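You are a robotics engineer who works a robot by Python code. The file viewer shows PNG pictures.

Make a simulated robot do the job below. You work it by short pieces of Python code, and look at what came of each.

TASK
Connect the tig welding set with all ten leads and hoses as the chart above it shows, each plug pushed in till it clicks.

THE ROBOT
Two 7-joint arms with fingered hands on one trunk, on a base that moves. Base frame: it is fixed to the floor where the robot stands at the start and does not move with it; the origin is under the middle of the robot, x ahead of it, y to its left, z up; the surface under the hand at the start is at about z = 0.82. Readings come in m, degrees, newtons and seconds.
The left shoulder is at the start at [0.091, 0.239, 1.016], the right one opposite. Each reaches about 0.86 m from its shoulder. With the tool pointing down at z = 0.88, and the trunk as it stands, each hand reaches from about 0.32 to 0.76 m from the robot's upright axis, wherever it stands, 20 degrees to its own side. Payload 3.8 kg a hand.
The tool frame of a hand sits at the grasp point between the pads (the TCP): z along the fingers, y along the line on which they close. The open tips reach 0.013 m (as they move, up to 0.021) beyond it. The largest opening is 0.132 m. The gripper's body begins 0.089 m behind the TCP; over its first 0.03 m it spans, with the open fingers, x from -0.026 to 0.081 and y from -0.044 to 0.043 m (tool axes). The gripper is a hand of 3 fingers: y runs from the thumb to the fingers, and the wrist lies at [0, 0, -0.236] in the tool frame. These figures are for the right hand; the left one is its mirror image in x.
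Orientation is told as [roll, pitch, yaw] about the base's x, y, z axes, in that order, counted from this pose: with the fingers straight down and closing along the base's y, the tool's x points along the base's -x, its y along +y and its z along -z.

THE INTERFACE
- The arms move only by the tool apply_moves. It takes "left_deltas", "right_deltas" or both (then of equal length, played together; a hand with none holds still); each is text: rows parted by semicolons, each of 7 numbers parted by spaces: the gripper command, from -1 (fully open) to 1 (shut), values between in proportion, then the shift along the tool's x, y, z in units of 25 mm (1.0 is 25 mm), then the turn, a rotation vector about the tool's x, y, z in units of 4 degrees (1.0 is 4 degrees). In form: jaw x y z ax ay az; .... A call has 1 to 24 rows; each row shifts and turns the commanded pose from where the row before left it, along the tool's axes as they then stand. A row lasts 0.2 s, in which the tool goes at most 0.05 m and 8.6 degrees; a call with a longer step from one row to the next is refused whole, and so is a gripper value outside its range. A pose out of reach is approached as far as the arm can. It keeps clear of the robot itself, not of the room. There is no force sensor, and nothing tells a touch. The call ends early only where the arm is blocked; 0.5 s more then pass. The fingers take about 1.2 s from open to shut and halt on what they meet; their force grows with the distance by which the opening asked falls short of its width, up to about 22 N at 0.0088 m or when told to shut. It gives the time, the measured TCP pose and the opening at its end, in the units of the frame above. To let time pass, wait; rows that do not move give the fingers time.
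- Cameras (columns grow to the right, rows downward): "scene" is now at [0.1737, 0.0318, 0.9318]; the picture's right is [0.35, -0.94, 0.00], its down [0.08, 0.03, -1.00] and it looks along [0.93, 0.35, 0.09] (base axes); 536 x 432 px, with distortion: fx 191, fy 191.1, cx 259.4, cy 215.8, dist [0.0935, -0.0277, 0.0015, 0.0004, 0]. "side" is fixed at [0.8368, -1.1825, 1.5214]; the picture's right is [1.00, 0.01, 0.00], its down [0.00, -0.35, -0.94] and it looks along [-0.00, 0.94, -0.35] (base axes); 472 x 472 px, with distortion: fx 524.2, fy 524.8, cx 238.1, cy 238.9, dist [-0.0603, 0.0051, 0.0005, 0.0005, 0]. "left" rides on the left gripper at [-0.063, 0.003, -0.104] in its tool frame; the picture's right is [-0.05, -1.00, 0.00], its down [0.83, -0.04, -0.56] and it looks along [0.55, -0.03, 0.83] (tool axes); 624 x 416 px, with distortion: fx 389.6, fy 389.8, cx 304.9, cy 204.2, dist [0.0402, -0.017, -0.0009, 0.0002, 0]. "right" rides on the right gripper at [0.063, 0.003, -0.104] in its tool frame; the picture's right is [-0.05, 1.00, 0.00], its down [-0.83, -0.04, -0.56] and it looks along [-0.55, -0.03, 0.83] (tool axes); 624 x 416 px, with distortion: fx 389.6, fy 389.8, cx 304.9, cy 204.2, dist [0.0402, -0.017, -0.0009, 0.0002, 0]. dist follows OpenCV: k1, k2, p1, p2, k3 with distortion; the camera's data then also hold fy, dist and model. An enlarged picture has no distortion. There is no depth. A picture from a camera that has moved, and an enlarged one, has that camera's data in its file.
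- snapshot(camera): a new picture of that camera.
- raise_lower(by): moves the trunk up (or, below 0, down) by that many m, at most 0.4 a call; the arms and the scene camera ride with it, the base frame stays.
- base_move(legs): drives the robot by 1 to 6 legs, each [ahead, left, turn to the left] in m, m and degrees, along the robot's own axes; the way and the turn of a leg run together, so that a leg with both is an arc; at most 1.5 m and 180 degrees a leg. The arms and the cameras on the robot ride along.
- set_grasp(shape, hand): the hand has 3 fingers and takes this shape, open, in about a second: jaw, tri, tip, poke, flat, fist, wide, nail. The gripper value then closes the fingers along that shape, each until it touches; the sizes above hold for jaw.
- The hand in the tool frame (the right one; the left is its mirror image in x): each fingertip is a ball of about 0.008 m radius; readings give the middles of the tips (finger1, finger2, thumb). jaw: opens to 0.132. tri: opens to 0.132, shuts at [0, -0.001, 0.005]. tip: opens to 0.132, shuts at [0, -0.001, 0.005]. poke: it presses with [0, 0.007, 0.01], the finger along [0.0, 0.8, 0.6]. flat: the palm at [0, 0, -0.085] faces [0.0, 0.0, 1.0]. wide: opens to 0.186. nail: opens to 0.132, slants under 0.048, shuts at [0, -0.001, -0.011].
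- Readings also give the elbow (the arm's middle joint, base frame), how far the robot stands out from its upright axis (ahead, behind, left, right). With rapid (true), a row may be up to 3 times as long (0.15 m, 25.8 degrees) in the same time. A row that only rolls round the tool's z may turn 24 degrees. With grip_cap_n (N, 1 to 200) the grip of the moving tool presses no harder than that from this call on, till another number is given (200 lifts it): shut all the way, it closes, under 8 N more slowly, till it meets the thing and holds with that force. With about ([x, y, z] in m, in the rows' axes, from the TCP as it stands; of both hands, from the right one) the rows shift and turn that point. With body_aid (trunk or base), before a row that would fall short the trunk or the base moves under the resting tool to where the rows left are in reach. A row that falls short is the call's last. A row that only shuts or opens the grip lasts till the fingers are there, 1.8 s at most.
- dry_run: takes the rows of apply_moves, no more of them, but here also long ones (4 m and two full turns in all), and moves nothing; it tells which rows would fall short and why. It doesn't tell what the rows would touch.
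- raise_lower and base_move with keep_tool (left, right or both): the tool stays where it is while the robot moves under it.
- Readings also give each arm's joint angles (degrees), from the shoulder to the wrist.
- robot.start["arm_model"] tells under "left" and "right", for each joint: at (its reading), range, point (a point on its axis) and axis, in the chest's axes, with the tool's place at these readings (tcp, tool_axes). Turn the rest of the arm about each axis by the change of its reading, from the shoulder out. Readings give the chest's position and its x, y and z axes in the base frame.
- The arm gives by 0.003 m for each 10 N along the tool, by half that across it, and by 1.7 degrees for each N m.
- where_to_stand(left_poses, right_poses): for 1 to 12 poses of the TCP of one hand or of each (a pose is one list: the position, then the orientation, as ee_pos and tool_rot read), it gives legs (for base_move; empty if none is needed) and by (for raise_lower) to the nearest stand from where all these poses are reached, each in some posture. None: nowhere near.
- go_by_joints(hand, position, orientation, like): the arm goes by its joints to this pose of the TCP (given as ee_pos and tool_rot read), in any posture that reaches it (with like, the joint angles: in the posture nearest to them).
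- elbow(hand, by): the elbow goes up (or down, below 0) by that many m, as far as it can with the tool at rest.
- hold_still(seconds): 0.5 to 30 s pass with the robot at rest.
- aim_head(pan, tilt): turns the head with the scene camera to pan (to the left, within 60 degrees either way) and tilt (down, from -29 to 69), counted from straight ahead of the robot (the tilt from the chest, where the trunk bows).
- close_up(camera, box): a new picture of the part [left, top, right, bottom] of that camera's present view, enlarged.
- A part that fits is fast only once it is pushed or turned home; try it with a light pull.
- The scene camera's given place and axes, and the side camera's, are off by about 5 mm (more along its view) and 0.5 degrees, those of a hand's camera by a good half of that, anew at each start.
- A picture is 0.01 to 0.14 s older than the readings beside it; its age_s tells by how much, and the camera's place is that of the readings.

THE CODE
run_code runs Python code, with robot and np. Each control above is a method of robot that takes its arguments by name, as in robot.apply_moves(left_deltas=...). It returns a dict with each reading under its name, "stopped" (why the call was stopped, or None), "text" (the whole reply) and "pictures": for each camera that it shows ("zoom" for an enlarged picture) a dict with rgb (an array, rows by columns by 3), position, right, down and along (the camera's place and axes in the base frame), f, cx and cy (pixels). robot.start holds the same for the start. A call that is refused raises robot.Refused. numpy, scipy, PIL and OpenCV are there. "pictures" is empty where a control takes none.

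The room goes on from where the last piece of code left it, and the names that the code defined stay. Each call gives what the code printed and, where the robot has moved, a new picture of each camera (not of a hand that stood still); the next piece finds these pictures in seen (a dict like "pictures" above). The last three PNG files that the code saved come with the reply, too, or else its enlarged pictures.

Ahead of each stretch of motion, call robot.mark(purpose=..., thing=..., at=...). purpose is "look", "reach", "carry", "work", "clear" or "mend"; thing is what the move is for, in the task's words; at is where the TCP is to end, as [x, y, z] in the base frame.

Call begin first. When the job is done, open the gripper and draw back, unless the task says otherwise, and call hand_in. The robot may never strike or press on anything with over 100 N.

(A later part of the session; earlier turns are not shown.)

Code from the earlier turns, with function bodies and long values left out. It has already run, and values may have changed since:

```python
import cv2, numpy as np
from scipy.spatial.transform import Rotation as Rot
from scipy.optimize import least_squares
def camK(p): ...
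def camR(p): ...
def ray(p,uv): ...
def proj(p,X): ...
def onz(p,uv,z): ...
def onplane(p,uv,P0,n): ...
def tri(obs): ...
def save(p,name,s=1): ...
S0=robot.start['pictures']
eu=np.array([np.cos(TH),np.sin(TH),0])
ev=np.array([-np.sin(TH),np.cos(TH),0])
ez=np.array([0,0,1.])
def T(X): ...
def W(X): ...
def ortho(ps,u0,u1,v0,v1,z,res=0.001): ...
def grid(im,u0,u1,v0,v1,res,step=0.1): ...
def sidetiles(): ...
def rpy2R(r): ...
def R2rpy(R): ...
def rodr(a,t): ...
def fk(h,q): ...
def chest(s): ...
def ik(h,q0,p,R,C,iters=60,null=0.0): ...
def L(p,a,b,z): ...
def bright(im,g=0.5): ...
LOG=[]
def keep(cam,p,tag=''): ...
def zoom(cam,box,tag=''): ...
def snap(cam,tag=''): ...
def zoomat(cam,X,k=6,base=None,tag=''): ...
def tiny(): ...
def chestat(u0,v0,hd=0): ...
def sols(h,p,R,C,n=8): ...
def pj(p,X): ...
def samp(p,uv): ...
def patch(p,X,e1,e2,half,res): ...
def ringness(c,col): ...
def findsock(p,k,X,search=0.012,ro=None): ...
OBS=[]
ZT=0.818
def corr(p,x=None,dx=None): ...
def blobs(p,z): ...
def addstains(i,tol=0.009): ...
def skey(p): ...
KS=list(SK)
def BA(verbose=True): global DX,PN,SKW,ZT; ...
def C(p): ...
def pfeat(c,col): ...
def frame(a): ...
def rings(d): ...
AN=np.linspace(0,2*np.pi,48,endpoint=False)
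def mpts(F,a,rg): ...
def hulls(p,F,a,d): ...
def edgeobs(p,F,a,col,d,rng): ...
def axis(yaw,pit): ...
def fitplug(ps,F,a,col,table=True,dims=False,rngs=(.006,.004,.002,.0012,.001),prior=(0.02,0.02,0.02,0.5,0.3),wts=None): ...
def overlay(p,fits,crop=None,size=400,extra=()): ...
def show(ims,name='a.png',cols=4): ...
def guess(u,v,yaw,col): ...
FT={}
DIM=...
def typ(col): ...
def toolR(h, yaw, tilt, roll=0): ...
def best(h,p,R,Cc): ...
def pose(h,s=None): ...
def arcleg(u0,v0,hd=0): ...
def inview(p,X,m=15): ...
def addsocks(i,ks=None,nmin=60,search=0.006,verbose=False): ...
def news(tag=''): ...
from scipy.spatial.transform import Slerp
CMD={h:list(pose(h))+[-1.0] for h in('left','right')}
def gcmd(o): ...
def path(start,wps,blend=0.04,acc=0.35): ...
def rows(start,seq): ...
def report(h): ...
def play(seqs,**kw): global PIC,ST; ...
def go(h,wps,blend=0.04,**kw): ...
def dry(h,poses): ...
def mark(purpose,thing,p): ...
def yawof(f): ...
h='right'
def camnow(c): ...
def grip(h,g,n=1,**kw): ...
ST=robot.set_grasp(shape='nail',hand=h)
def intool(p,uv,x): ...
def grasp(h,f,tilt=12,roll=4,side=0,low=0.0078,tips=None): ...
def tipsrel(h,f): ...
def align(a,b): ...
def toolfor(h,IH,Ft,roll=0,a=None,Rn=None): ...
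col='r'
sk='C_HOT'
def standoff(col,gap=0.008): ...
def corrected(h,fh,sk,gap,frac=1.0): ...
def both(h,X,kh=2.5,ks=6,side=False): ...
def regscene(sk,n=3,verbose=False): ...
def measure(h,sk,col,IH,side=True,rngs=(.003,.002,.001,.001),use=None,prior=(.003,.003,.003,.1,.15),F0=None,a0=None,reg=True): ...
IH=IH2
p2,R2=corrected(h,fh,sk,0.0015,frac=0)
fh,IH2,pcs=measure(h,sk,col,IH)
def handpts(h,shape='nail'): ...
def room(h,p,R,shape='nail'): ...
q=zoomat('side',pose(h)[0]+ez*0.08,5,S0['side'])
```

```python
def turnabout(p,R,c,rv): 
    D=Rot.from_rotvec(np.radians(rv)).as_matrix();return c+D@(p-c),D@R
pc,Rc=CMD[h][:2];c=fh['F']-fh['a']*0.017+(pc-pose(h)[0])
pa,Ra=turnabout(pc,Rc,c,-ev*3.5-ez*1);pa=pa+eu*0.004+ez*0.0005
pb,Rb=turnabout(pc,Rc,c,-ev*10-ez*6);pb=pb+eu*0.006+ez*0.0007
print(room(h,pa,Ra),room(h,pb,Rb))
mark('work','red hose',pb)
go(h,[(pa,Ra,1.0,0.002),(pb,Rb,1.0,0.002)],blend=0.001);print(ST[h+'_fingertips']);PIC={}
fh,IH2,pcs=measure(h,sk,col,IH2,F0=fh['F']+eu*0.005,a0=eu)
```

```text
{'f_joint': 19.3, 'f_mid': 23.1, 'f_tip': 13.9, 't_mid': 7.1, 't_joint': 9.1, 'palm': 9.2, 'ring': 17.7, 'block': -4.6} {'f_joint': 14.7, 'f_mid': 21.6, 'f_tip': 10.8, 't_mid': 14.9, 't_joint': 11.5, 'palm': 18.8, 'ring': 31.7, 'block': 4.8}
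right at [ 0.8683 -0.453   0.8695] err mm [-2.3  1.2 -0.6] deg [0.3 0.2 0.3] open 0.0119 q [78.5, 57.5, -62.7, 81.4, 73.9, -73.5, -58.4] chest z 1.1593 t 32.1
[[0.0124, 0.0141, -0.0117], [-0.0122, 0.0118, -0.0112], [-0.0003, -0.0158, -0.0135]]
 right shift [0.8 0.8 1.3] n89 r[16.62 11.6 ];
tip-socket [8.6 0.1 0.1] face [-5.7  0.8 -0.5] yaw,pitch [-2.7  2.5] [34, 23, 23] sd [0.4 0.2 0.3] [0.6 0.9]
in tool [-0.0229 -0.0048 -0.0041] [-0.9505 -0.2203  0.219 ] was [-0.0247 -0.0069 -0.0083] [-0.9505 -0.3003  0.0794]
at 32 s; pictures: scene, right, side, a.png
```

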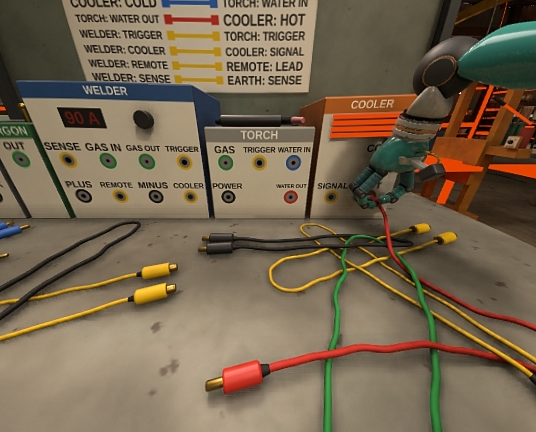

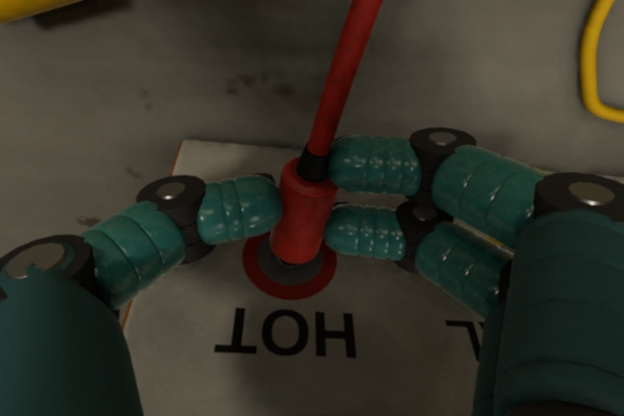

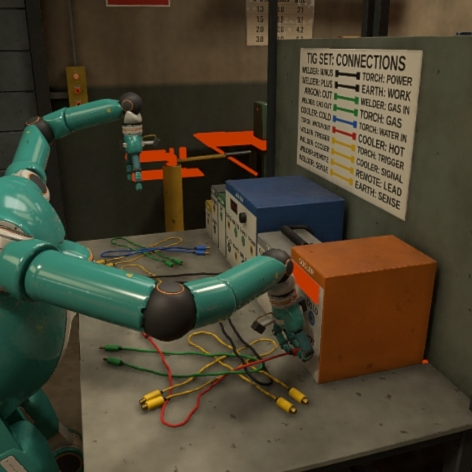

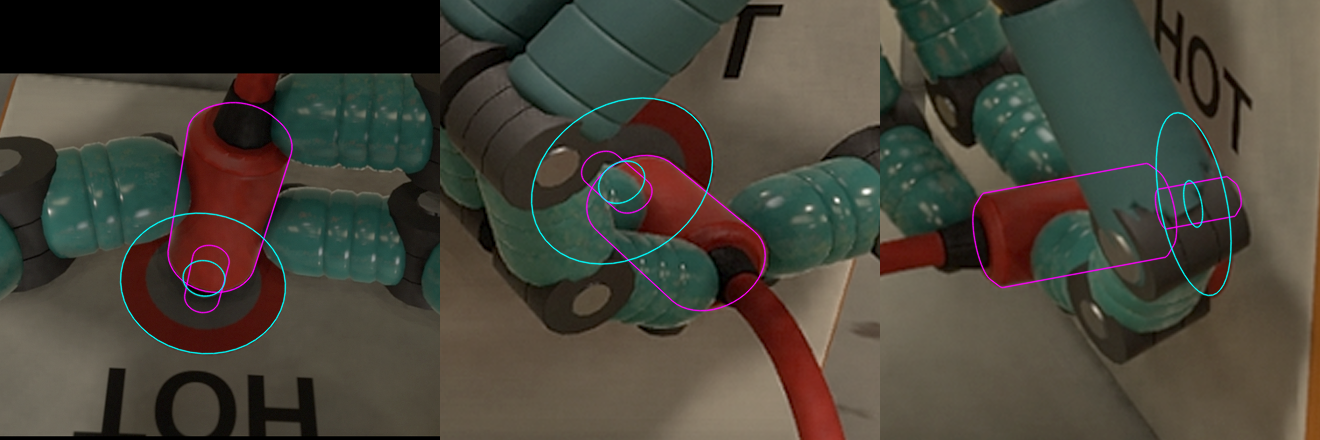

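```python
pc,Rc=CMD[h][:2]
pa=pc-ev*0.0013+ez*0.0012
mark('work','red hose',pa+eu*0.006)
go(h,[(pa,Rc,1.0,0.001),(pa+eu*0.0065,Rc,1.0,0.002)],blend=0.0005,grip_cap_n=14);print(ST[h+'_fingertips']);PIC={}
fh,IH2,pcs=measure(h,sk,col,IH2,F0=SKW[sk]-eu*0.002,a0=eu,rngs=(.004,.003,.002,.001,.001))
```

```text
right at [ 0.8698 -0.4535  0.8696] err mm [-7.2  2.  -1.7] deg [0.2 0.4 0.1] open 0.0106 q [78.8, 57.0, -62.6, 80.0, 74.3, -73.7, -59.4] chest z 1.1595 t 33.3
[[0.0124, 0.0141, -0.0117], [-0.0122, 0.0118, -0.0112], [0.0003, -0.014, -0.0124]]
 right shift [0.9 0.8 1.5] n82 r[16.66 11.6 ];
tip-socket [10.5  0.1  0.5] face [-3.7  0.5 -0.1] yaw,pitch [-1.7  2.4] [32, 25, 17] sd [0.4 0.2 0.3] [0.6 0.8]
in tool [-0.0234 -0.0046 -0.0043] [-0.9553 -0.1988  0.2189] was [-0.0229 -0.0048 -0.0041] [-0.9505 -0.2203  0.219 ]
at 33 s; pictures: scene, side, a.png
```

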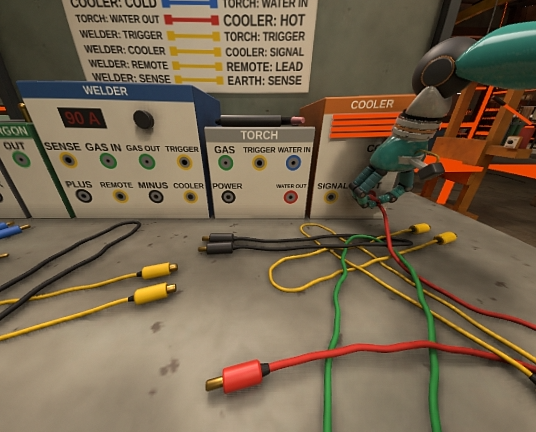

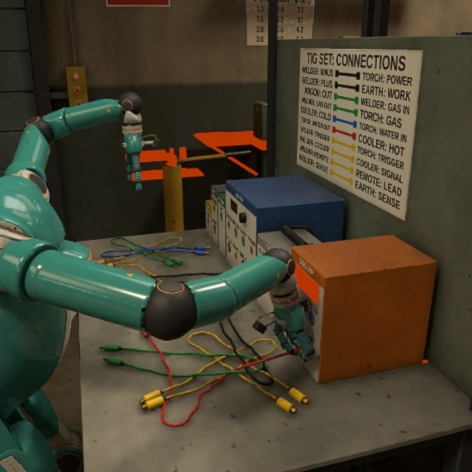

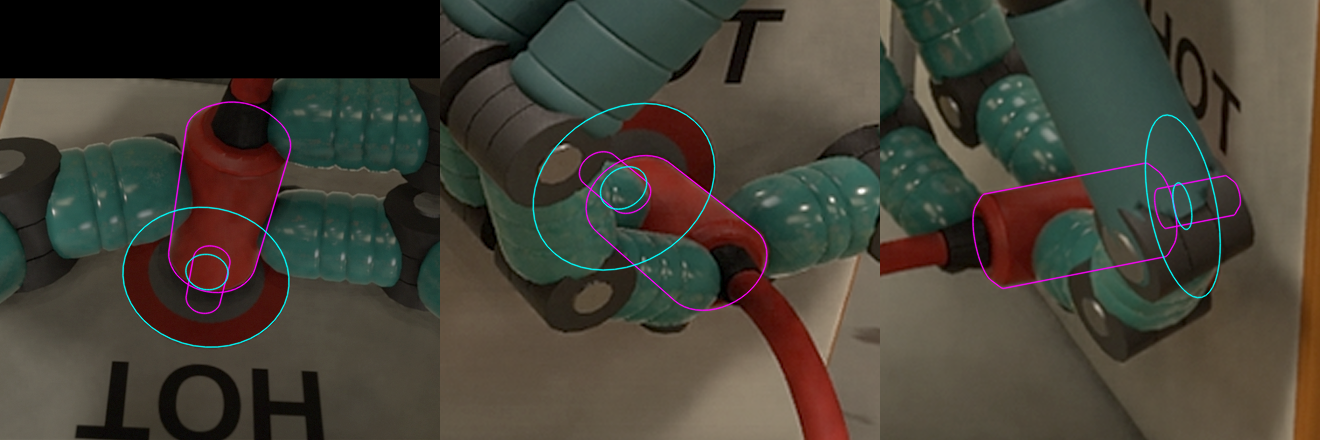

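```python
pc,Rc=CMD[h][:2]
pa=pc-eu*0.0072+ev*0.001-ez*0.0008
mark('work','red hose',pa-eu*0.0025)
go(h,[(pa,Rc,1.0,0.004),(pa-eu*0.0025,Rc,1.0,0.002)],blend=0.0005,grip_cap_n=8);print(ST[h+'_fingertips']);PIC={}
fh,IH2,pcs=measure(h,sk,col,IH2,F0=SKW[sk]-eu*0.004,a0=eu,rngs=(.004,.003,.002,.001,.001))
show([bright(q['rgb'],0.6) for q in pcs],'b.png')
```

```text
right at [ 0.8668 -0.4539  0.871 ] err mm [-0.5  0.5  0.5] deg [ 0.5 -0.   0.2] open 0.0102 q [78.3, 57.8, -62.4, 81.8, 73.8, -73.4, -58.3] chest z 1.1603 t 34.5
[[0.0117, 0.0128, -0.0113], [-0.0122, 0.0118, -0.0112], [-0.0003, -0.0147, -0.0116]]
 right shift [1.2 0.8 1.9] n83 r[16.76 11.69];
tip-socket [10.9  0.1  0.5] face [-3.4  0.5 -0.1] yaw,pitch [-1.5  2.4] [33, 22, 21] sd [0.4 0.2 0.3] [0.5 0.8]
in tool [-0.0263 -0.0048 -0.0019] [-0.9538 -0.1964  0.2272] was [-0.0234 -0.0046 -0.0043] [-0.9553 -0.1988  0.2189]
at 34 s; pictures: scene, side, a.png, b.png
```

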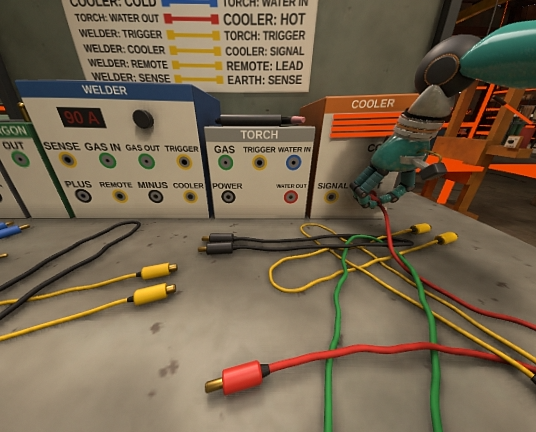

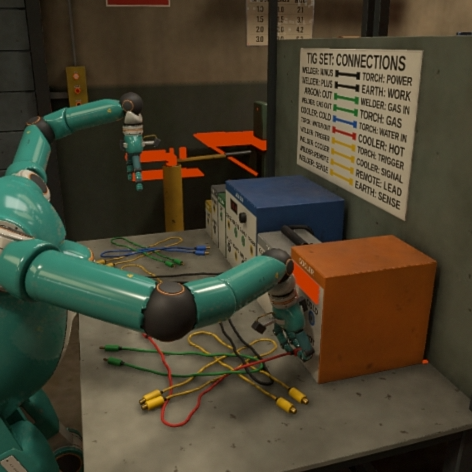

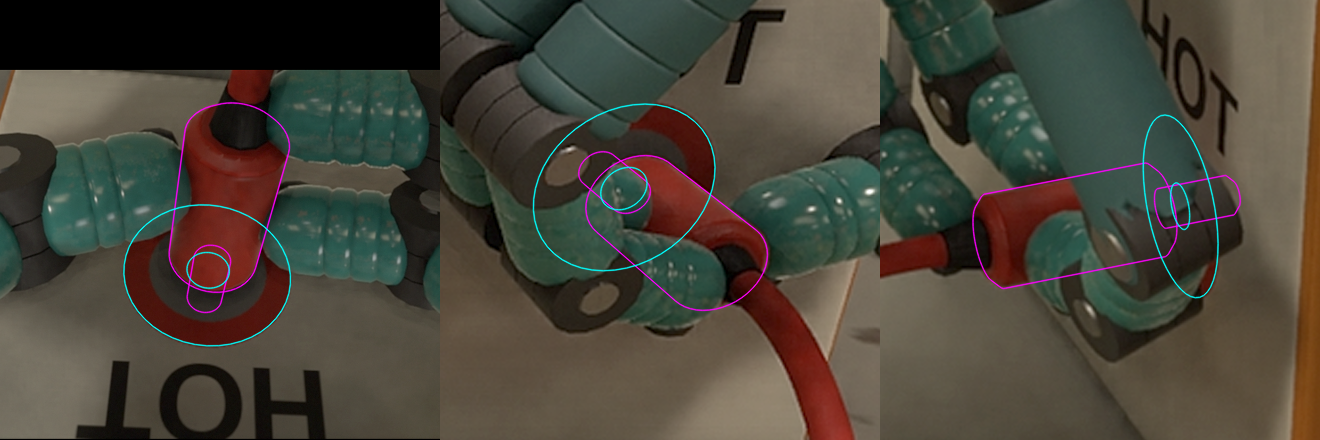

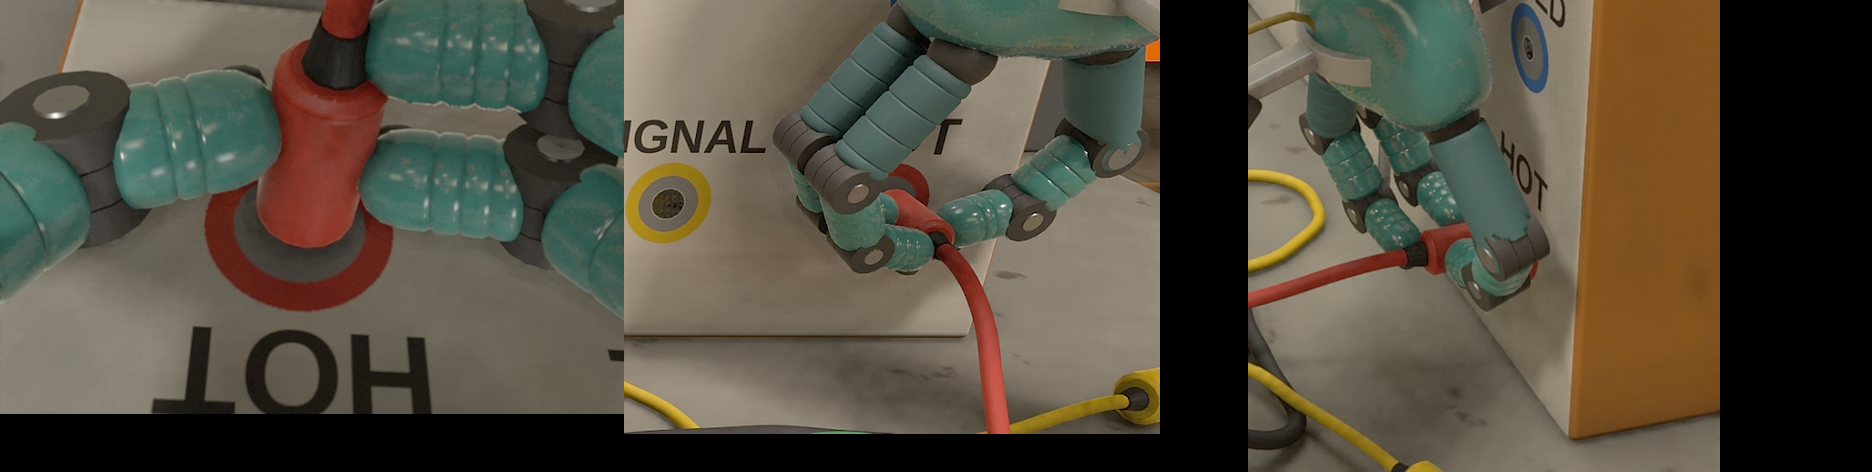

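```python
pc,Rc=CMD[h][:2]
mark('work','red hose',pc-eu*0.003)
go(h,[(pc-eu*0.003,Rc,1.0,0.002)]);print(ST[h+'_fingertips']);PIC={}
fh,IH2,pcs=measure(h,sk,col,IH2,F0=SKW[sk]-eu*0.004,a0=eu,rngs=(.004,.003,.002,.001,.001))
```

```text
right at [ 0.8664 -0.4542  0.8715] err mm [2.1 0.2 1. ] deg [ 0.5 -0.1  0.1] open 0.0097 q [78.2, 58.0, -62.3, 82.4, 73.7, -73.4, -57.9] chest z 1.1603 t 35.3
[[0.0119, 0.0118, -0.012], [-0.0122, 0.0118, -0.0112], [-0.0003, -0.0147, -0.0116]]
 right shift [ 0.3 -0.2  0.4] n87 r[16.63 11.61];
tip-socket [10.9  0.2  0.4] face [-3.4  0.5 -0.1] yaw,pitch [-1.3  2.1] [33, 23, 19] sd [0.4 0.2 0.3] [0.5 0.8]
in tool [-0.0266 -0.0045 -0.0012] [-0.9534 -0.1909  0.2335] was [-0.0263 -0.0048 -0.0019] [-0.9538 -0.1964  0.2272]
at 35 s; pictures: scene, side, a.png
```

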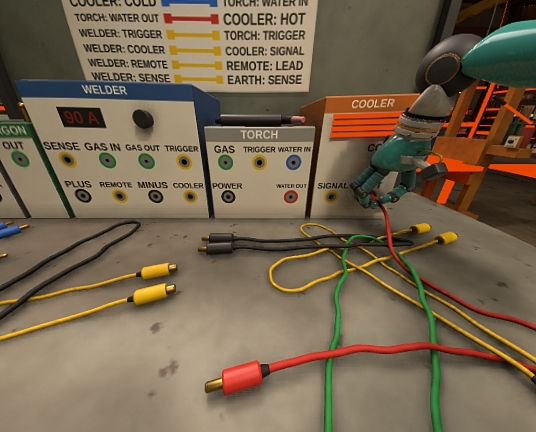

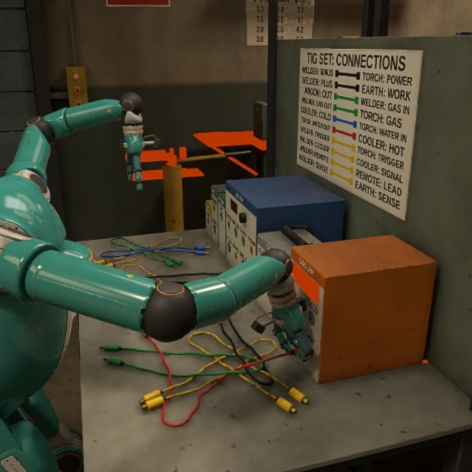

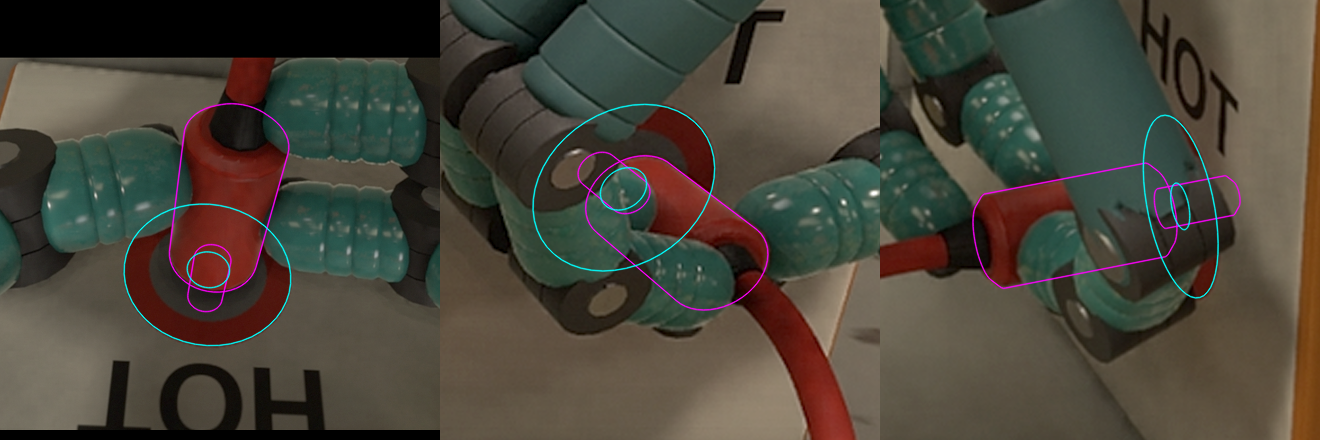

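```python
pc,Rc=CMD[h][:2];g=gcmd(0.03)
mark('clear','red hose',pc+ez*0.05-eu*0.03)
play({h:[(pc+eu*0.001,Rc,g)]*2+path((pc+eu*0.001,Rc,g),[(pc+ez*0.02-eu*0.006,Rc,g,0.015),(pc+ez*0.05-eu*0.03,Rc,g,0.03)])});PIC={}
fh,IH2,pcs=measure(h,sk,col,IH2,F0=SKW[sk]-eu*0.0034,a0=eu,rngs=(.003,.002,.001,.001))
show([cv2.resize(bright(q['rgb'],0.6),None,fx=1.3,fy=1.3) for q in pcs[1:]],'b.png')
```

```text
right at [ 0.8341 -0.4527  0.92  ] err mm [-0.3  1.8 -0.5] deg [ 0.5 -0.   0.1] open 0.0287 q [79.6, 64.3, -59.6, 93.2, 76.3, -78.7, -53.1] chest z 1.1603 t 37.6
 right shift [0.7 0.9 0.9] n103 r[16.41 11.59]; scene shift [-0.  0. -0.] n107 r[16.55 11.6 ]; side shift [-0.1  0.1  0.1] n116 r[16.34 11.74];
tip-socket [10.6  0.1 -0. ] face [-3.7  0.5 -0.3] yaw,pitch [-1.7  1.2] [36, 43, 62] sd [0.2 0.2 0.2] [0.5 0.5]
in tool [-0.0435 -0.011   0.0541] [-0.9487 -0.1975  0.247 ] was [-0.0266 -0.0045 -0.0012] [-0.9534 -0.1909  0.2335]
at 38 s; pictures: scene, right, side, a.png, b.png
```

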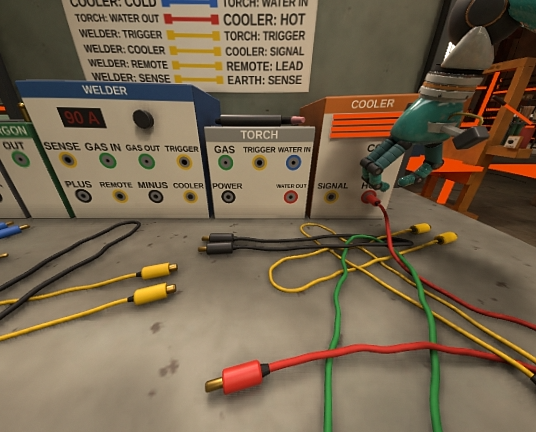

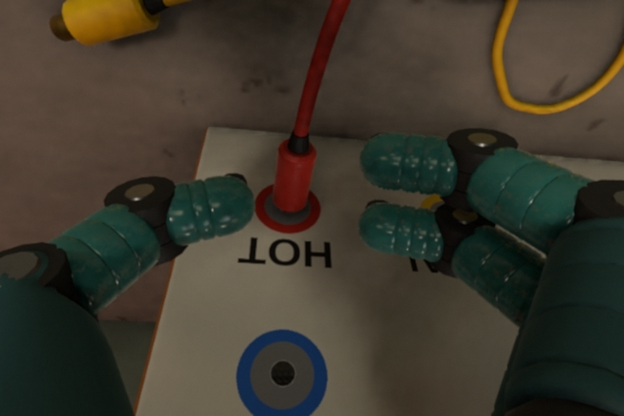

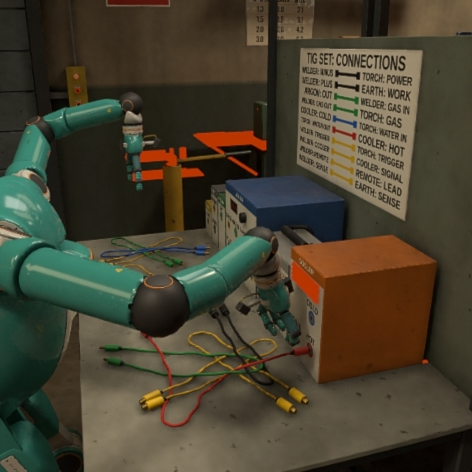

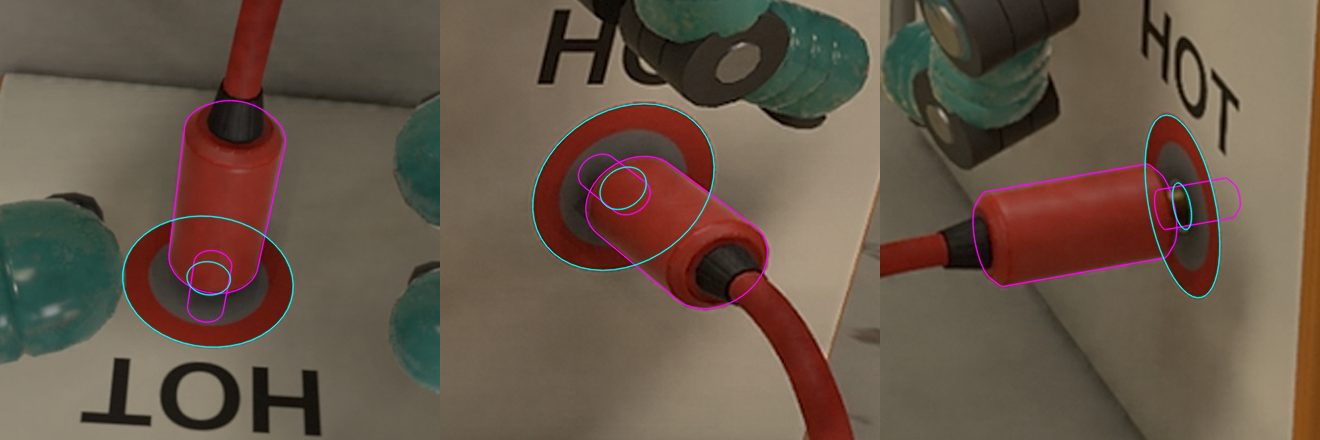

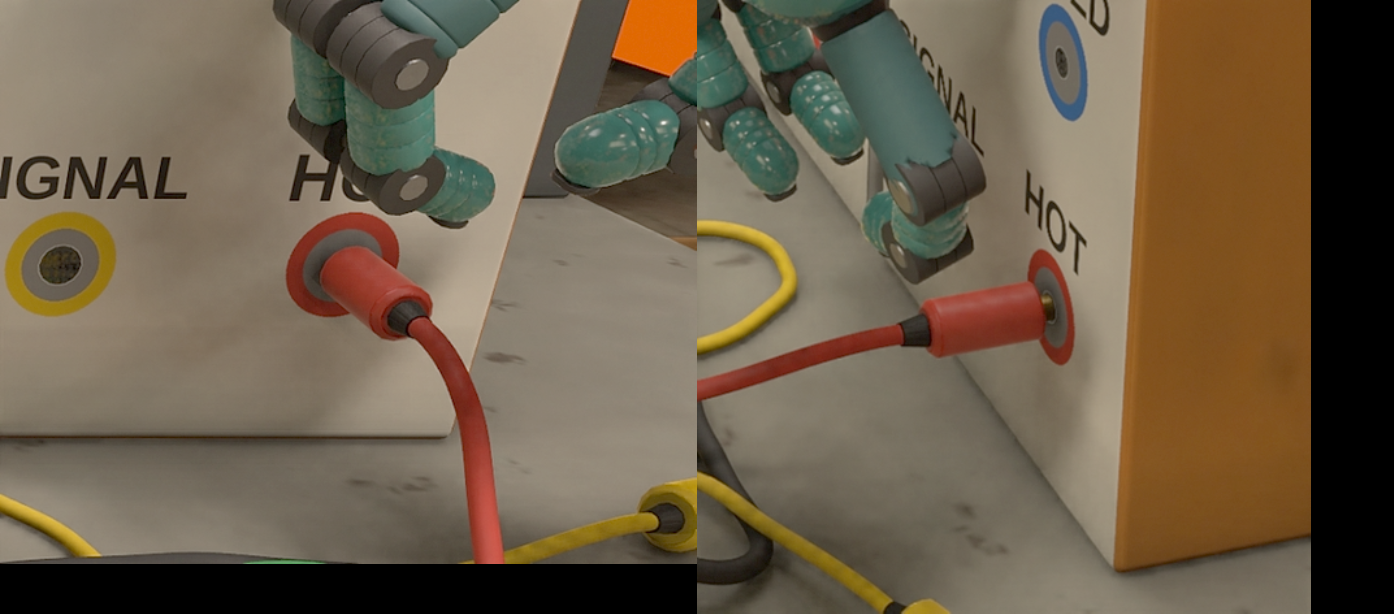

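```python
DT={'k':0.0235,'y':0.019,'r':0.018,'b':0.018,'g':0.018}
def locate(col,F,a,cams=('scene','side'),rngs=(.009,.006,.004,.002,.001),ks=None,table=True):
    X=F-a*0.012;ps=[]
    for c in cams:
        base=S0['side'] if c=='side' else camnow(c)
        if not inview(C(base),X,5): continue
        d=(X-base['position'])@camR(base)[:,2];k=np.clip(base['rgb'].shape[0]*d/base['f']/0.1,1.5,6)
        ps.append(C(zoomat(c,X,k,base)))
    f=fitplug(ps,F,a,col,rngs=rngs,table=table);print(col,'face',f['x'][:3],'yaw',round(yawof(f),1),'pitch',round(np.degrees(f['x'][4]),1),f['n'])
    return f,[overlay(q,[f],size=360,crop=0.055) for q in ps]
def frompix(cam,col,uvF,uvR):
    p=C(S0['side'] if cam=='side' else camnow(cam));z=ZT+DIM[col]['r'];F=onz(p,uvF,z);Rr=onz(p,uvR,z);a=(F-Rr)/np.linalg.norm(F-Rr)
    return 0.5*(F+Rr)+a*DIM[col]['L']/2,a
FT['Ra'],ims=locate('r',*frompix('scene','r',(222,382),(262,372)));show(ims)
```

```text
r face [ 0.5566 -0.1699  0.8286] yaw 104.1 pitch 0.1 [93, 21]
at 38 s; pictures: a.png
```

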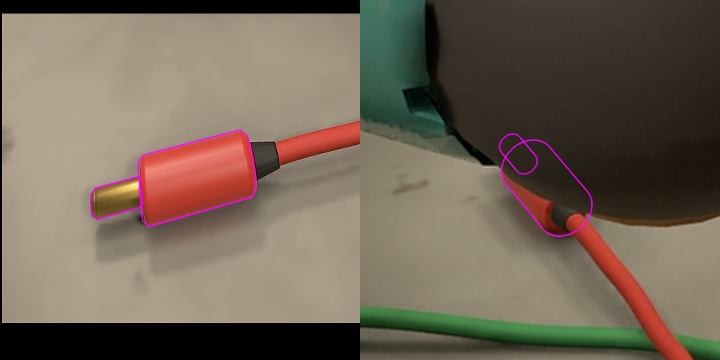

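```python
JT={'right':np.array([[0.012,0.021,0.005],[-0.012,0.021,0.0053],[0,-0.0215,0.004]])}
JT['left']=JT['right']*[-1,1,1]
def hoverpose(h,f,up=0.03,**kw):
    p,R=grasp(h,f,tips=JT[h],**kw);return p+ez*up,R
f=FT['Ra'];ph,R=hoverpose(h,f);p1,R1=toolfor(h,(np.array([-.018,0,.009]),np.array([-.978,0,.208])),SKW['T_WOUT'])
dry(h,[(ph+ez*0.04,R),(ph-ez*0.03,R),(ph+ez*0.04,R),(p1,R1)])
mark('reach','red hose',ph-ez*0.03)
ST=robot.set_grasp(shape='jaw',hand=h);CMD[h][2]=-1.0
g=gcmd(0.028)
go(h,[(ph+ez*0.05,R,g),(ph,R,g,0.025)],blend=0.06);PIC={}
print(ST[h+'_fingertips'])
f1,ims=locate('r',f['F'],f['a'],cams=(h,),rngs=(.004,.002,.001));show(ims)
```

```text
every row is in reach
right fingertips at the last pose, as now bent (base frame): [[0.898, 0.013, 0.893], [0.92, 0.02, 0.898], [0.922, -0.029, 0.897]]
right at [ 0.5601 -0.187   0.8634] err mm [-1.2  1.3 -0.3] deg [0.2 0.2 0.1] open 0.0297 q [82.7, 38.0, -71.2, 120.1, 81.2, -80.6, -96.2] chest z 1.1606 t 42.1
[[0.0123, 0.0227, 0.0047], [-0.0121, 0.022, 0.0046], [-0.0006, -0.0222, 0.0041]]
r face [ 0.5562 -0.1723  0.8282] yaw 103.2 pitch 0.0 [68]
at 42 s; pictures: scene, right, side, a.png
```

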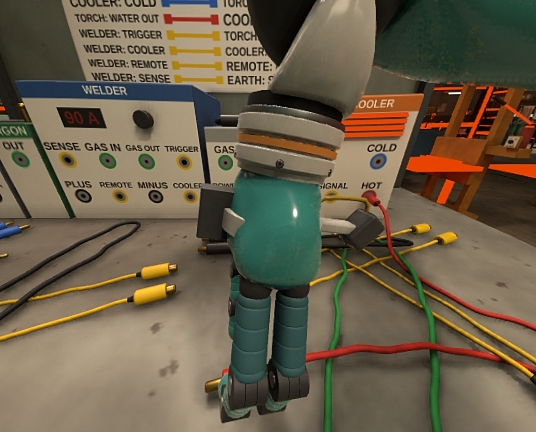

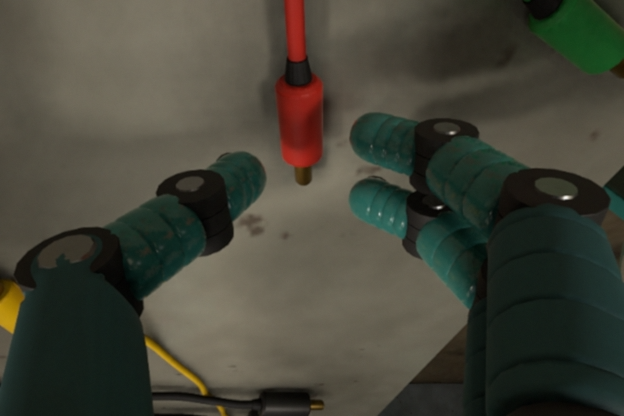

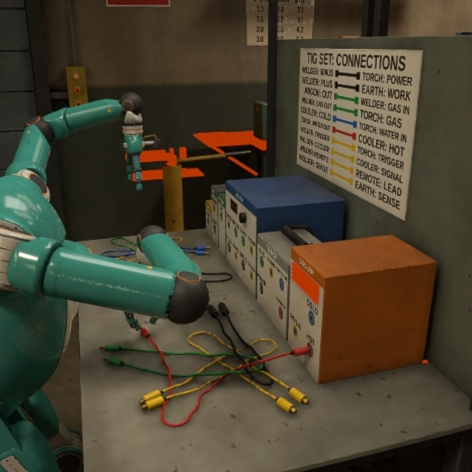

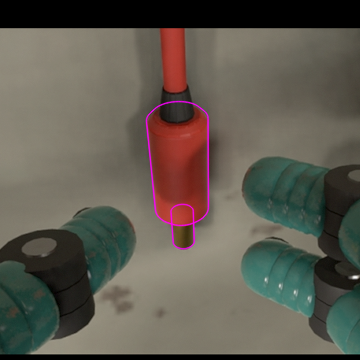

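```python
n1=len(LOG)
for box in([150,120,460,330],[310,0,624,207],[130,210,470,416]): zoom(h,box)
for i in range(n1,len(LOG)): addstains(i,0.006)
BA()
for k,v in DX.items():
    if k[0]=='right': print(np.round(k[1:4],3),(v[:3]*1000).round(1),np.degrees(v[3:]).round(2))
f1,ims=locate('r',f['F'],f['a'],cams=(h,),rngs=(.004,.002,.001))
q=[p for p in LOG if p['cam']=='scene' and 'dist' not in p and p['st']['time_s']==37.6][-1]
f2=fitplug([C(q)],f['F'],f['a'],'r',rngs=(.003,.002,.001));print(f2['x'][:3]);tiny()
```

```text
scene [ 3.7 -0.   4.5] [-0.21 -0.11 -0.02] +- [0.8 1.2 0.8]
side [-1.1  2.   1.3] [ 0.15 -0.02  0.27] +- [2.2 1.9 2.6]
left [-0.5 -1.6  0.6] [ 0.06 -0.12  0.02] +- [1.4 1.4 1.8]
right [ 0.1  1.9 -1.2] [ 0.05 -0.12  0.25] +- [0.7 1.  1.1]
table,u,slope,lo,hi [0.8194 0.8954 0.001  0.8793 0.9595] +- [0.001  0.0007 0.0013 0.0011 0.0011] stains 19 76 res 0.33 [0.36 0.62]
[0.376 0.032 1.221] [ 0.1  0.2 -0.1] [-0.06 -0.09  0.04]
[0.376 0.033 1.092] [ 0.1 -0.3 -0.3] [0.03 0.06 0.01]
[ 0.638 -0.086  0.952] [-0.1  0.2 -0.1] [-0.05 -0.02  0.01]
[0.65  0.025 1.223] [-0.4 -0.5  0.5] [ 0.09 -0.06  0.01]
[ 0.658 -0.028  0.953] [ 0.2 -0.2  0. ] [ 0.07  0.07 -0.02]
[ 0.851 -0.226  1.002] [ 0.3 -0.1  0. ] [0.01 0.05 0.  ]
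[ 0.864 -0.206  0.954] [-0.4 -0.1  0. ] [ 0.01 -0.05  0.01]
[ 0.881 -0.216  0.954] [-0.4 -0.6  0.1] [ 0.06 -0.04  0.01]
[ 0.882 -0.216  0.952] [ 0.3  0.2 -0. ] [-0.02  0.03 -0.01]
[ 0.882 -0.217  0.953] [ 0.3  0.7 -0.1] [-0.07  0.03 -0.01]
[ 0.885 -0.216  0.953] [ 0.3  0.3 -0. ] [-0.04  0.03 -0.  ]
[ 0.888 -0.224  0.967] [-0.2  0.3 -0.1] [-0.03 -0.02  0.  ]
[ 0.896 -0.219  0.966] [-0.2 -0.  -0. ] [ 0.   -0.02  0.  ]
r face [ 0.5565 -0.1707  0.8276] yaw 102.8 pitch -0.0 [71]
[ 0.5567 -0.1705  0.8278]
at 42 s; pictures: t.png
```

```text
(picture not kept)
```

```python
FT['Ra']=f=f1;p,R=grasp(h,f,roll=5,tips=JT[h],low=0.0078)
mark('reach','red hose',p)
go(h,[(p+ez*0.014,R,g,0.02),(p,R,g,0.008)]);tipsrel(h,f)
grip(h,1.0,grip_cap_n=7);tipsrel(h,f)
mark('carry','red hose',SKW['T_WOUT']-eu*0.022)
go(h,[(p+ez*0.025,R,1.0,0.008)]);PIC={}
def inhand(h,col,F0,a0,side=True):
    pp,RR=pose(h);ps=[C(q) for q in both(h,F0-a0*0.012,kh=2.2,ks=3,side=side)]
    fh=fitplug(ps,F0,a0,col,table=False,rngs=(.003,.002,.001,.001),prior=(.003,.003,.003,.1,.15))
    print('in tool',RR.T@(fh['F']-pp),RR.T@fh['a'],np.degrees(fh['x'][3:5]).round(1),fh['n']);tipsrel(h,fh)
    show([overlay(q,[fh],size=400,crop=0.04) for q in ps]);return fh,(RR.T@(fh['F']-pp),RR.T@fh['a'])
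fh,IH=inhand(h,'r',f['F']+ez*0.024,f['a'])
```

```text
right at [ 0.5621 -0.1885  0.8367] err mm [1.3 0.6 3.7] deg [ 0.2 -0.6 -0. ] open 0.03 q [80.2, 37.1, -73.4, 118.2, 77.8, -78.9, -96.2] chest z 1.1608 t 43.1
 tips (back, left, up) mm [[29.7, 21.7, 3.7], [5.8, 20.5, 8.8], [17.9, -23.0, 4.4]] tool [[0.0123, 0.0227, 0.0047], [-0.0121, 0.022, 0.0046], [-0.0001, -0.0218, 0.0031]]
right at [ 0.5618 -0.1881  0.8366] err mm [1.  1.  3.6] deg [ 0.1 -0.3  0.1] open 0.0159 q [80.3, 37.1, -73.4, 118.2, 78.0, -79.0, -96.2] chest z 1.1605 t 44.4
 tips (back, left, up) mm [[28.8, 12.3, 2.8], [6.0, 11.3, 7.3], [17.2, -18.3, 4.3]] tool [[0.0119, 0.0131, 0.0049], [-0.0114, 0.0124, 0.0052], [-0.0002, -0.0173, 0.0034]]
right at [ 0.5604 -0.1877  0.8587] err mm [-0.4  1.5  0.7] deg [-0.1 -0.   0.1] open 0.013 q [82.1, 37.7, -71.5, 119.5, 81.0, -80.6, -95.2] chest z 1.1606 t 45.6
in tool [-0.0149 -0.0029  0.0128] [-0.9635 -0.0346  0.2655] [101.2  -3.6] [36, 35, 32]
 tips (back, left, up) mm [[28.4, 14.9, 3.6], [5.9, 14.5, 8.0], [16.3, -14.9, 3.7]] tool [[0.0119, 0.0131, 0.0049], [-0.0114, 0.0124, 0.0052], [0.0003, -0.017, 0.0045]]
at 46 s; pictures: scene, right, side, a.png
```

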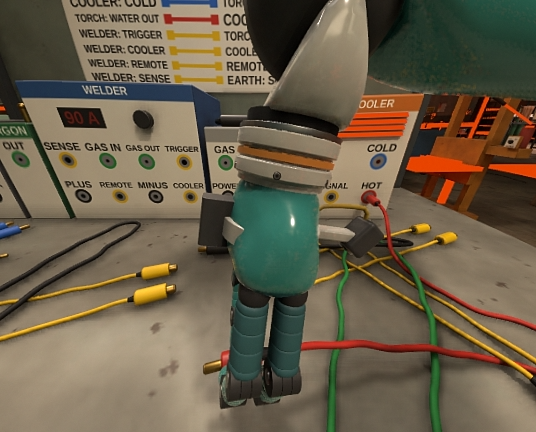

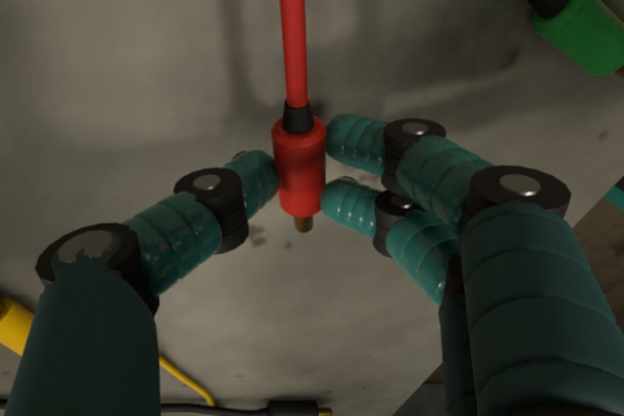

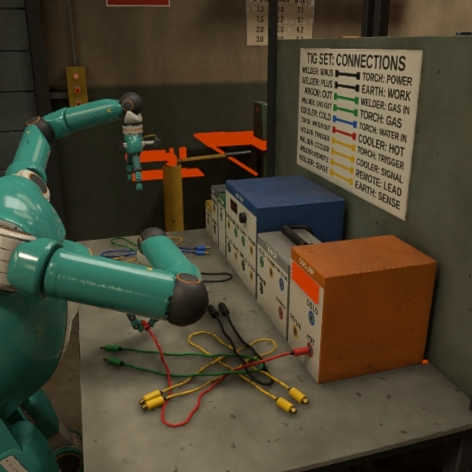

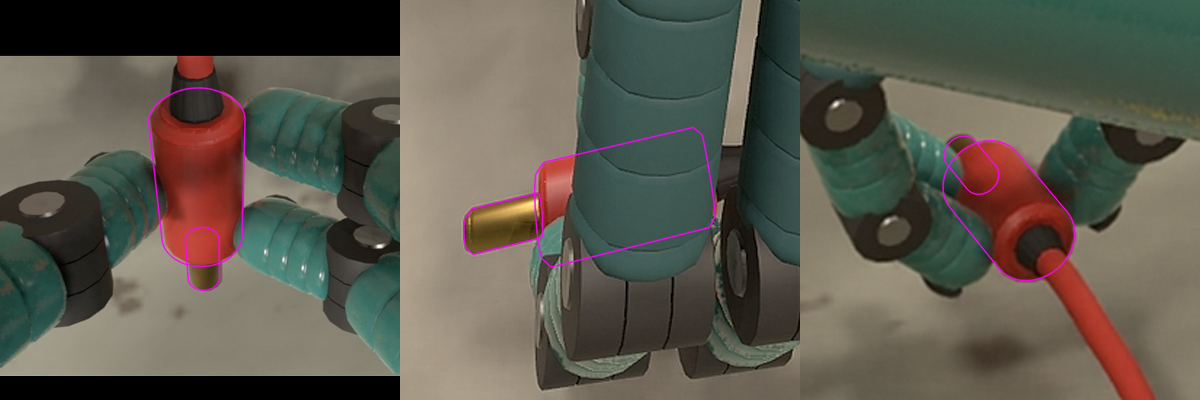

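```python
def carry(h,IH,sk,col,roll=0,gap=0.009,zmid=None,via=None,v=0.035,back=0.035):
    p1,R1=toolfor(h,IH,SKW[sk]-eu*standoff(col,gap),roll)
    p0,R0_=CMD[h][:2];sl=Slerp([0,1],Rot.from_matrix([R0_,R1]))
    if via is None:
        mid=0.5*(p0+p1)-eu*0.015;mid[2]=max(p0[2],p1[2])+0.01 if zmid is None else zmid
        via=[(mid,sl(0.55).as_matrix())]
    go(h,[(a,b,1.0,v) for a,b in via]+[(p1-eu*back,R1,1.0,v),(p1,R1,1.0,0.012)],blend=0.08)
    print(ST[h+'_fingertips']);PIC.clear()
sk='T_WOUT';col='r'
carry(h,IH,sk,col,roll=-3)
fh,IH,pcs=measure(h,sk,col,IH,rngs=(.005,.003,.002,.001,.001))
```

```text
right at [ 0.8545 -0.2736  0.8874] err mm [ 0.6  0.2 -0.4] deg [-0.1  0.1  0.2] open 0.0 q [86.0, 37.9, -63.0, 79.9, 67.2, -81.4, -32.8] chest z 1.1594 t 49.7
[[0.0117, 0.005, 0.0057], [-0.012, 0.0041, 0.007], [0.0, -0.0066, 0.0038]]
 right shift [-0.8 -0.3 -1.1] n86 r[16.3  11.55]; side shift [-0.1  0.2  0.2] n139 r[16.15 11.73];
tip-socket [-4.6 -0.7  0.3] face [-18.9  -0.5  -0.1] yaw,pitch [-0.9  1.8] [1, 0, 4] sd [0.9 2.1 1.1] [5.5 6.8]
in tool [-0.0186 -0.0038  0.0134] [-0.9711 -0.0519  0.2329] was [-0.0149 -0.0029  0.0128] [-0.9635 -0.0346  0.2655]
at 50 s; pictures: scene, right, side, a.png
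```

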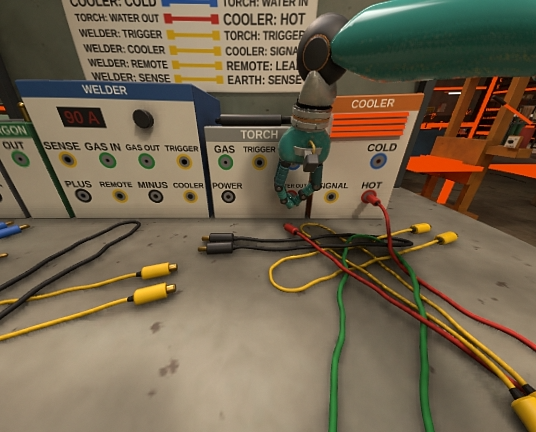

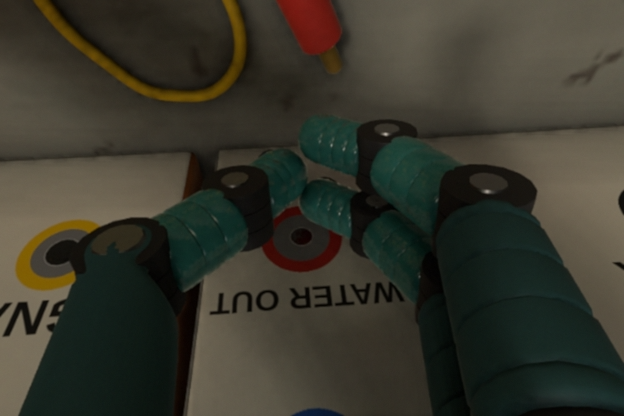

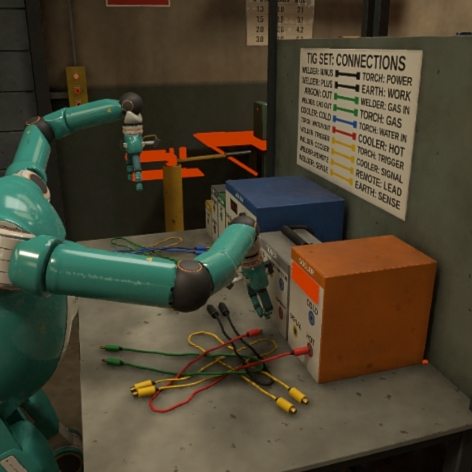

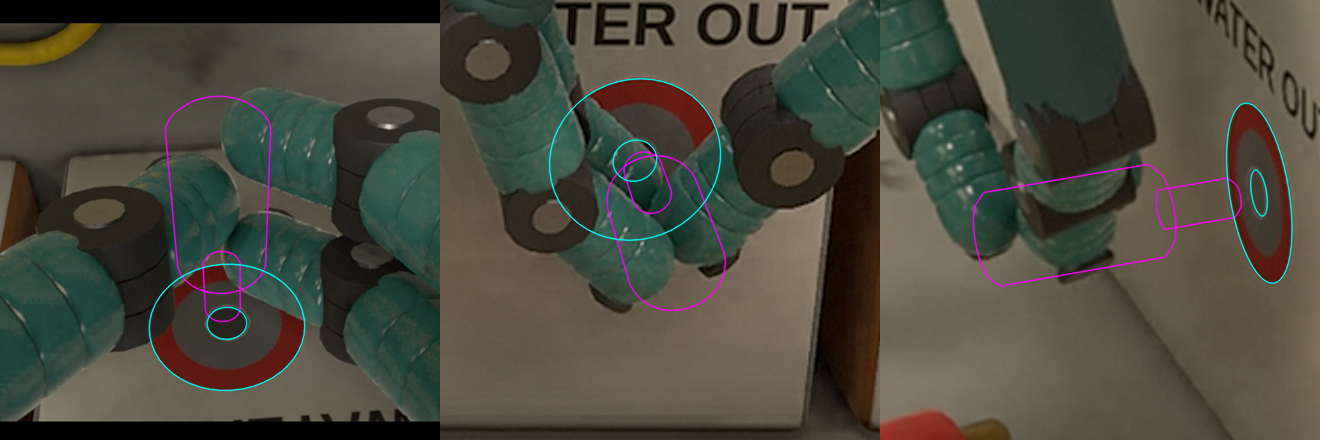

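```python
q=zoomat('scene',W([0.82,-0.27,0.83]),5,camnow('scene'));q2=zoomat('side',W([0.82,-0.27,0.83]),6,S0['side'])
f,ims=locate('r',*frompix('scene','r',(287,225),(297,233)),cams=('scene','side',h),table=False)
show([cv2.resize(bright(q['rgb'],0.7),None,fx=1.2,fy=1.2),bright(q2['rgb'],0.7)],'b.png');show(ims)
```

```text
r face [ 0.8394 -0.2632  0.8276] yaw 23.6 pitch -8.1 [64, 74, 40]
at 50 s; pictures: b.png, a.png
```

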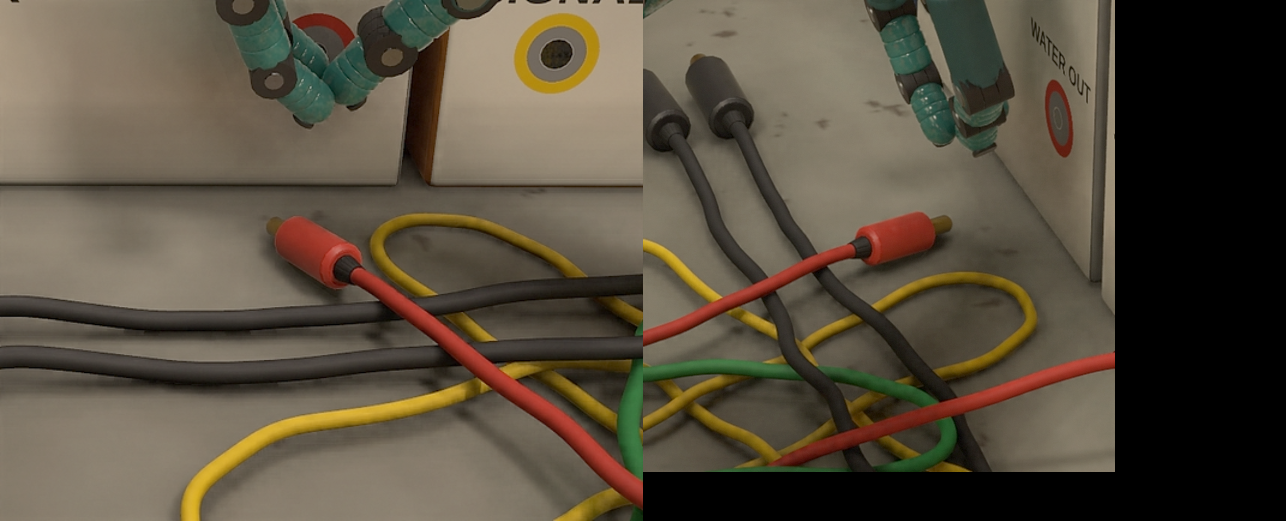

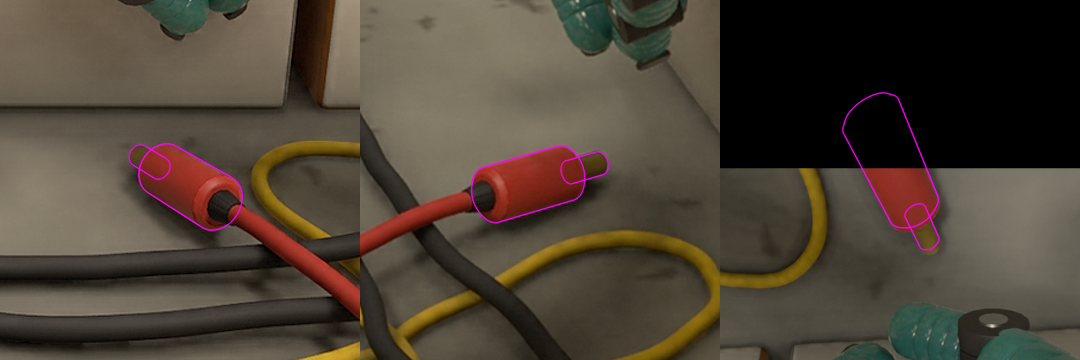

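```python
NT={'right':np.array([[0.012,0.021,-0.011],[-0.012,0.021,-0.0108],[0,-0.0215,-0.0127]])};NT['left']=NT['right']*[-1,1,1]
def grasp(h,f,tilt=10,roll=3,side=0,low=0.0078,dt=None):
    tips=NT[h];pit=np.degrees(np.arcsin(f['a'][2]))
    R=toolR(h,yawof(f),tilt+pit,-roll if h=='right' else roll)
    mid=(tips[:2].mean(0)+tips[2])/2;c=f['F']-f['a']*(dt or DT[f['col']])
    p=c+np.cross(ez,f['a'])*side-R@mid
    p[2]=max(ZT+low-(tips@R.T)[:,2].min(),p[2]-0.0005)
    return p,R
p,R=grasp(h,f,tilt=11,roll=0);g=gcmd(0.026)
mark('mend','red hose',p)
ST=robot.set_grasp(shape='nail',hand=h);CMD[h][2]=-1.0
play({h:[(*CMD[h][:2],g)]+path((*CMD[h][:2],g),[(p+ez*0.025,R,g,0.02),(p,R,g,0.008)],blend=0.012)});tipsrel(h,f)
PIC={};f1,ims=locate('r',f['F'],f['a'],cams=('scene','side',h),table=False,rngs=(.003,.002,.001));tipsrel(h,f1);show(ims)
```

```text
right at [ 0.8233 -0.2683  0.8192] err mm [-0.2  1.5  1.3] deg [ 0.2  0.1 -0.1] open 0.0255 q [84.1, 31.2, -66.4, 67.8, 74.2, -83.3, -60.7] chest z 1.1595 t 54.9
 tips (back, left, up) mm [[29.0, 22.6, 1.6], [5.5, 22.6, 2.4], [18.0, -20.2, 3.4]] tool [[0.0118, 0.0211, -0.0106], [-0.0121, 0.0211, -0.0101], [0.0003, -0.0221, -0.0119]]
r face [ 0.8392 -0.2629  0.8279] yaw 23.7 pitch -7.8 [43, 32, 63]
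 tips (back, left, up) mm [[28.9, 22.3, 1.4], [5.3, 22.2, 2.1], [18.0, -20.6, 3.1]] tool [[0.0118, 0.0211, -0.0106], [-0.0121, 0.0211, -0.0101], [0.0003, -0.0221, -0.0119]]
at 55 s; pictures: scene, right, side, a.png
```

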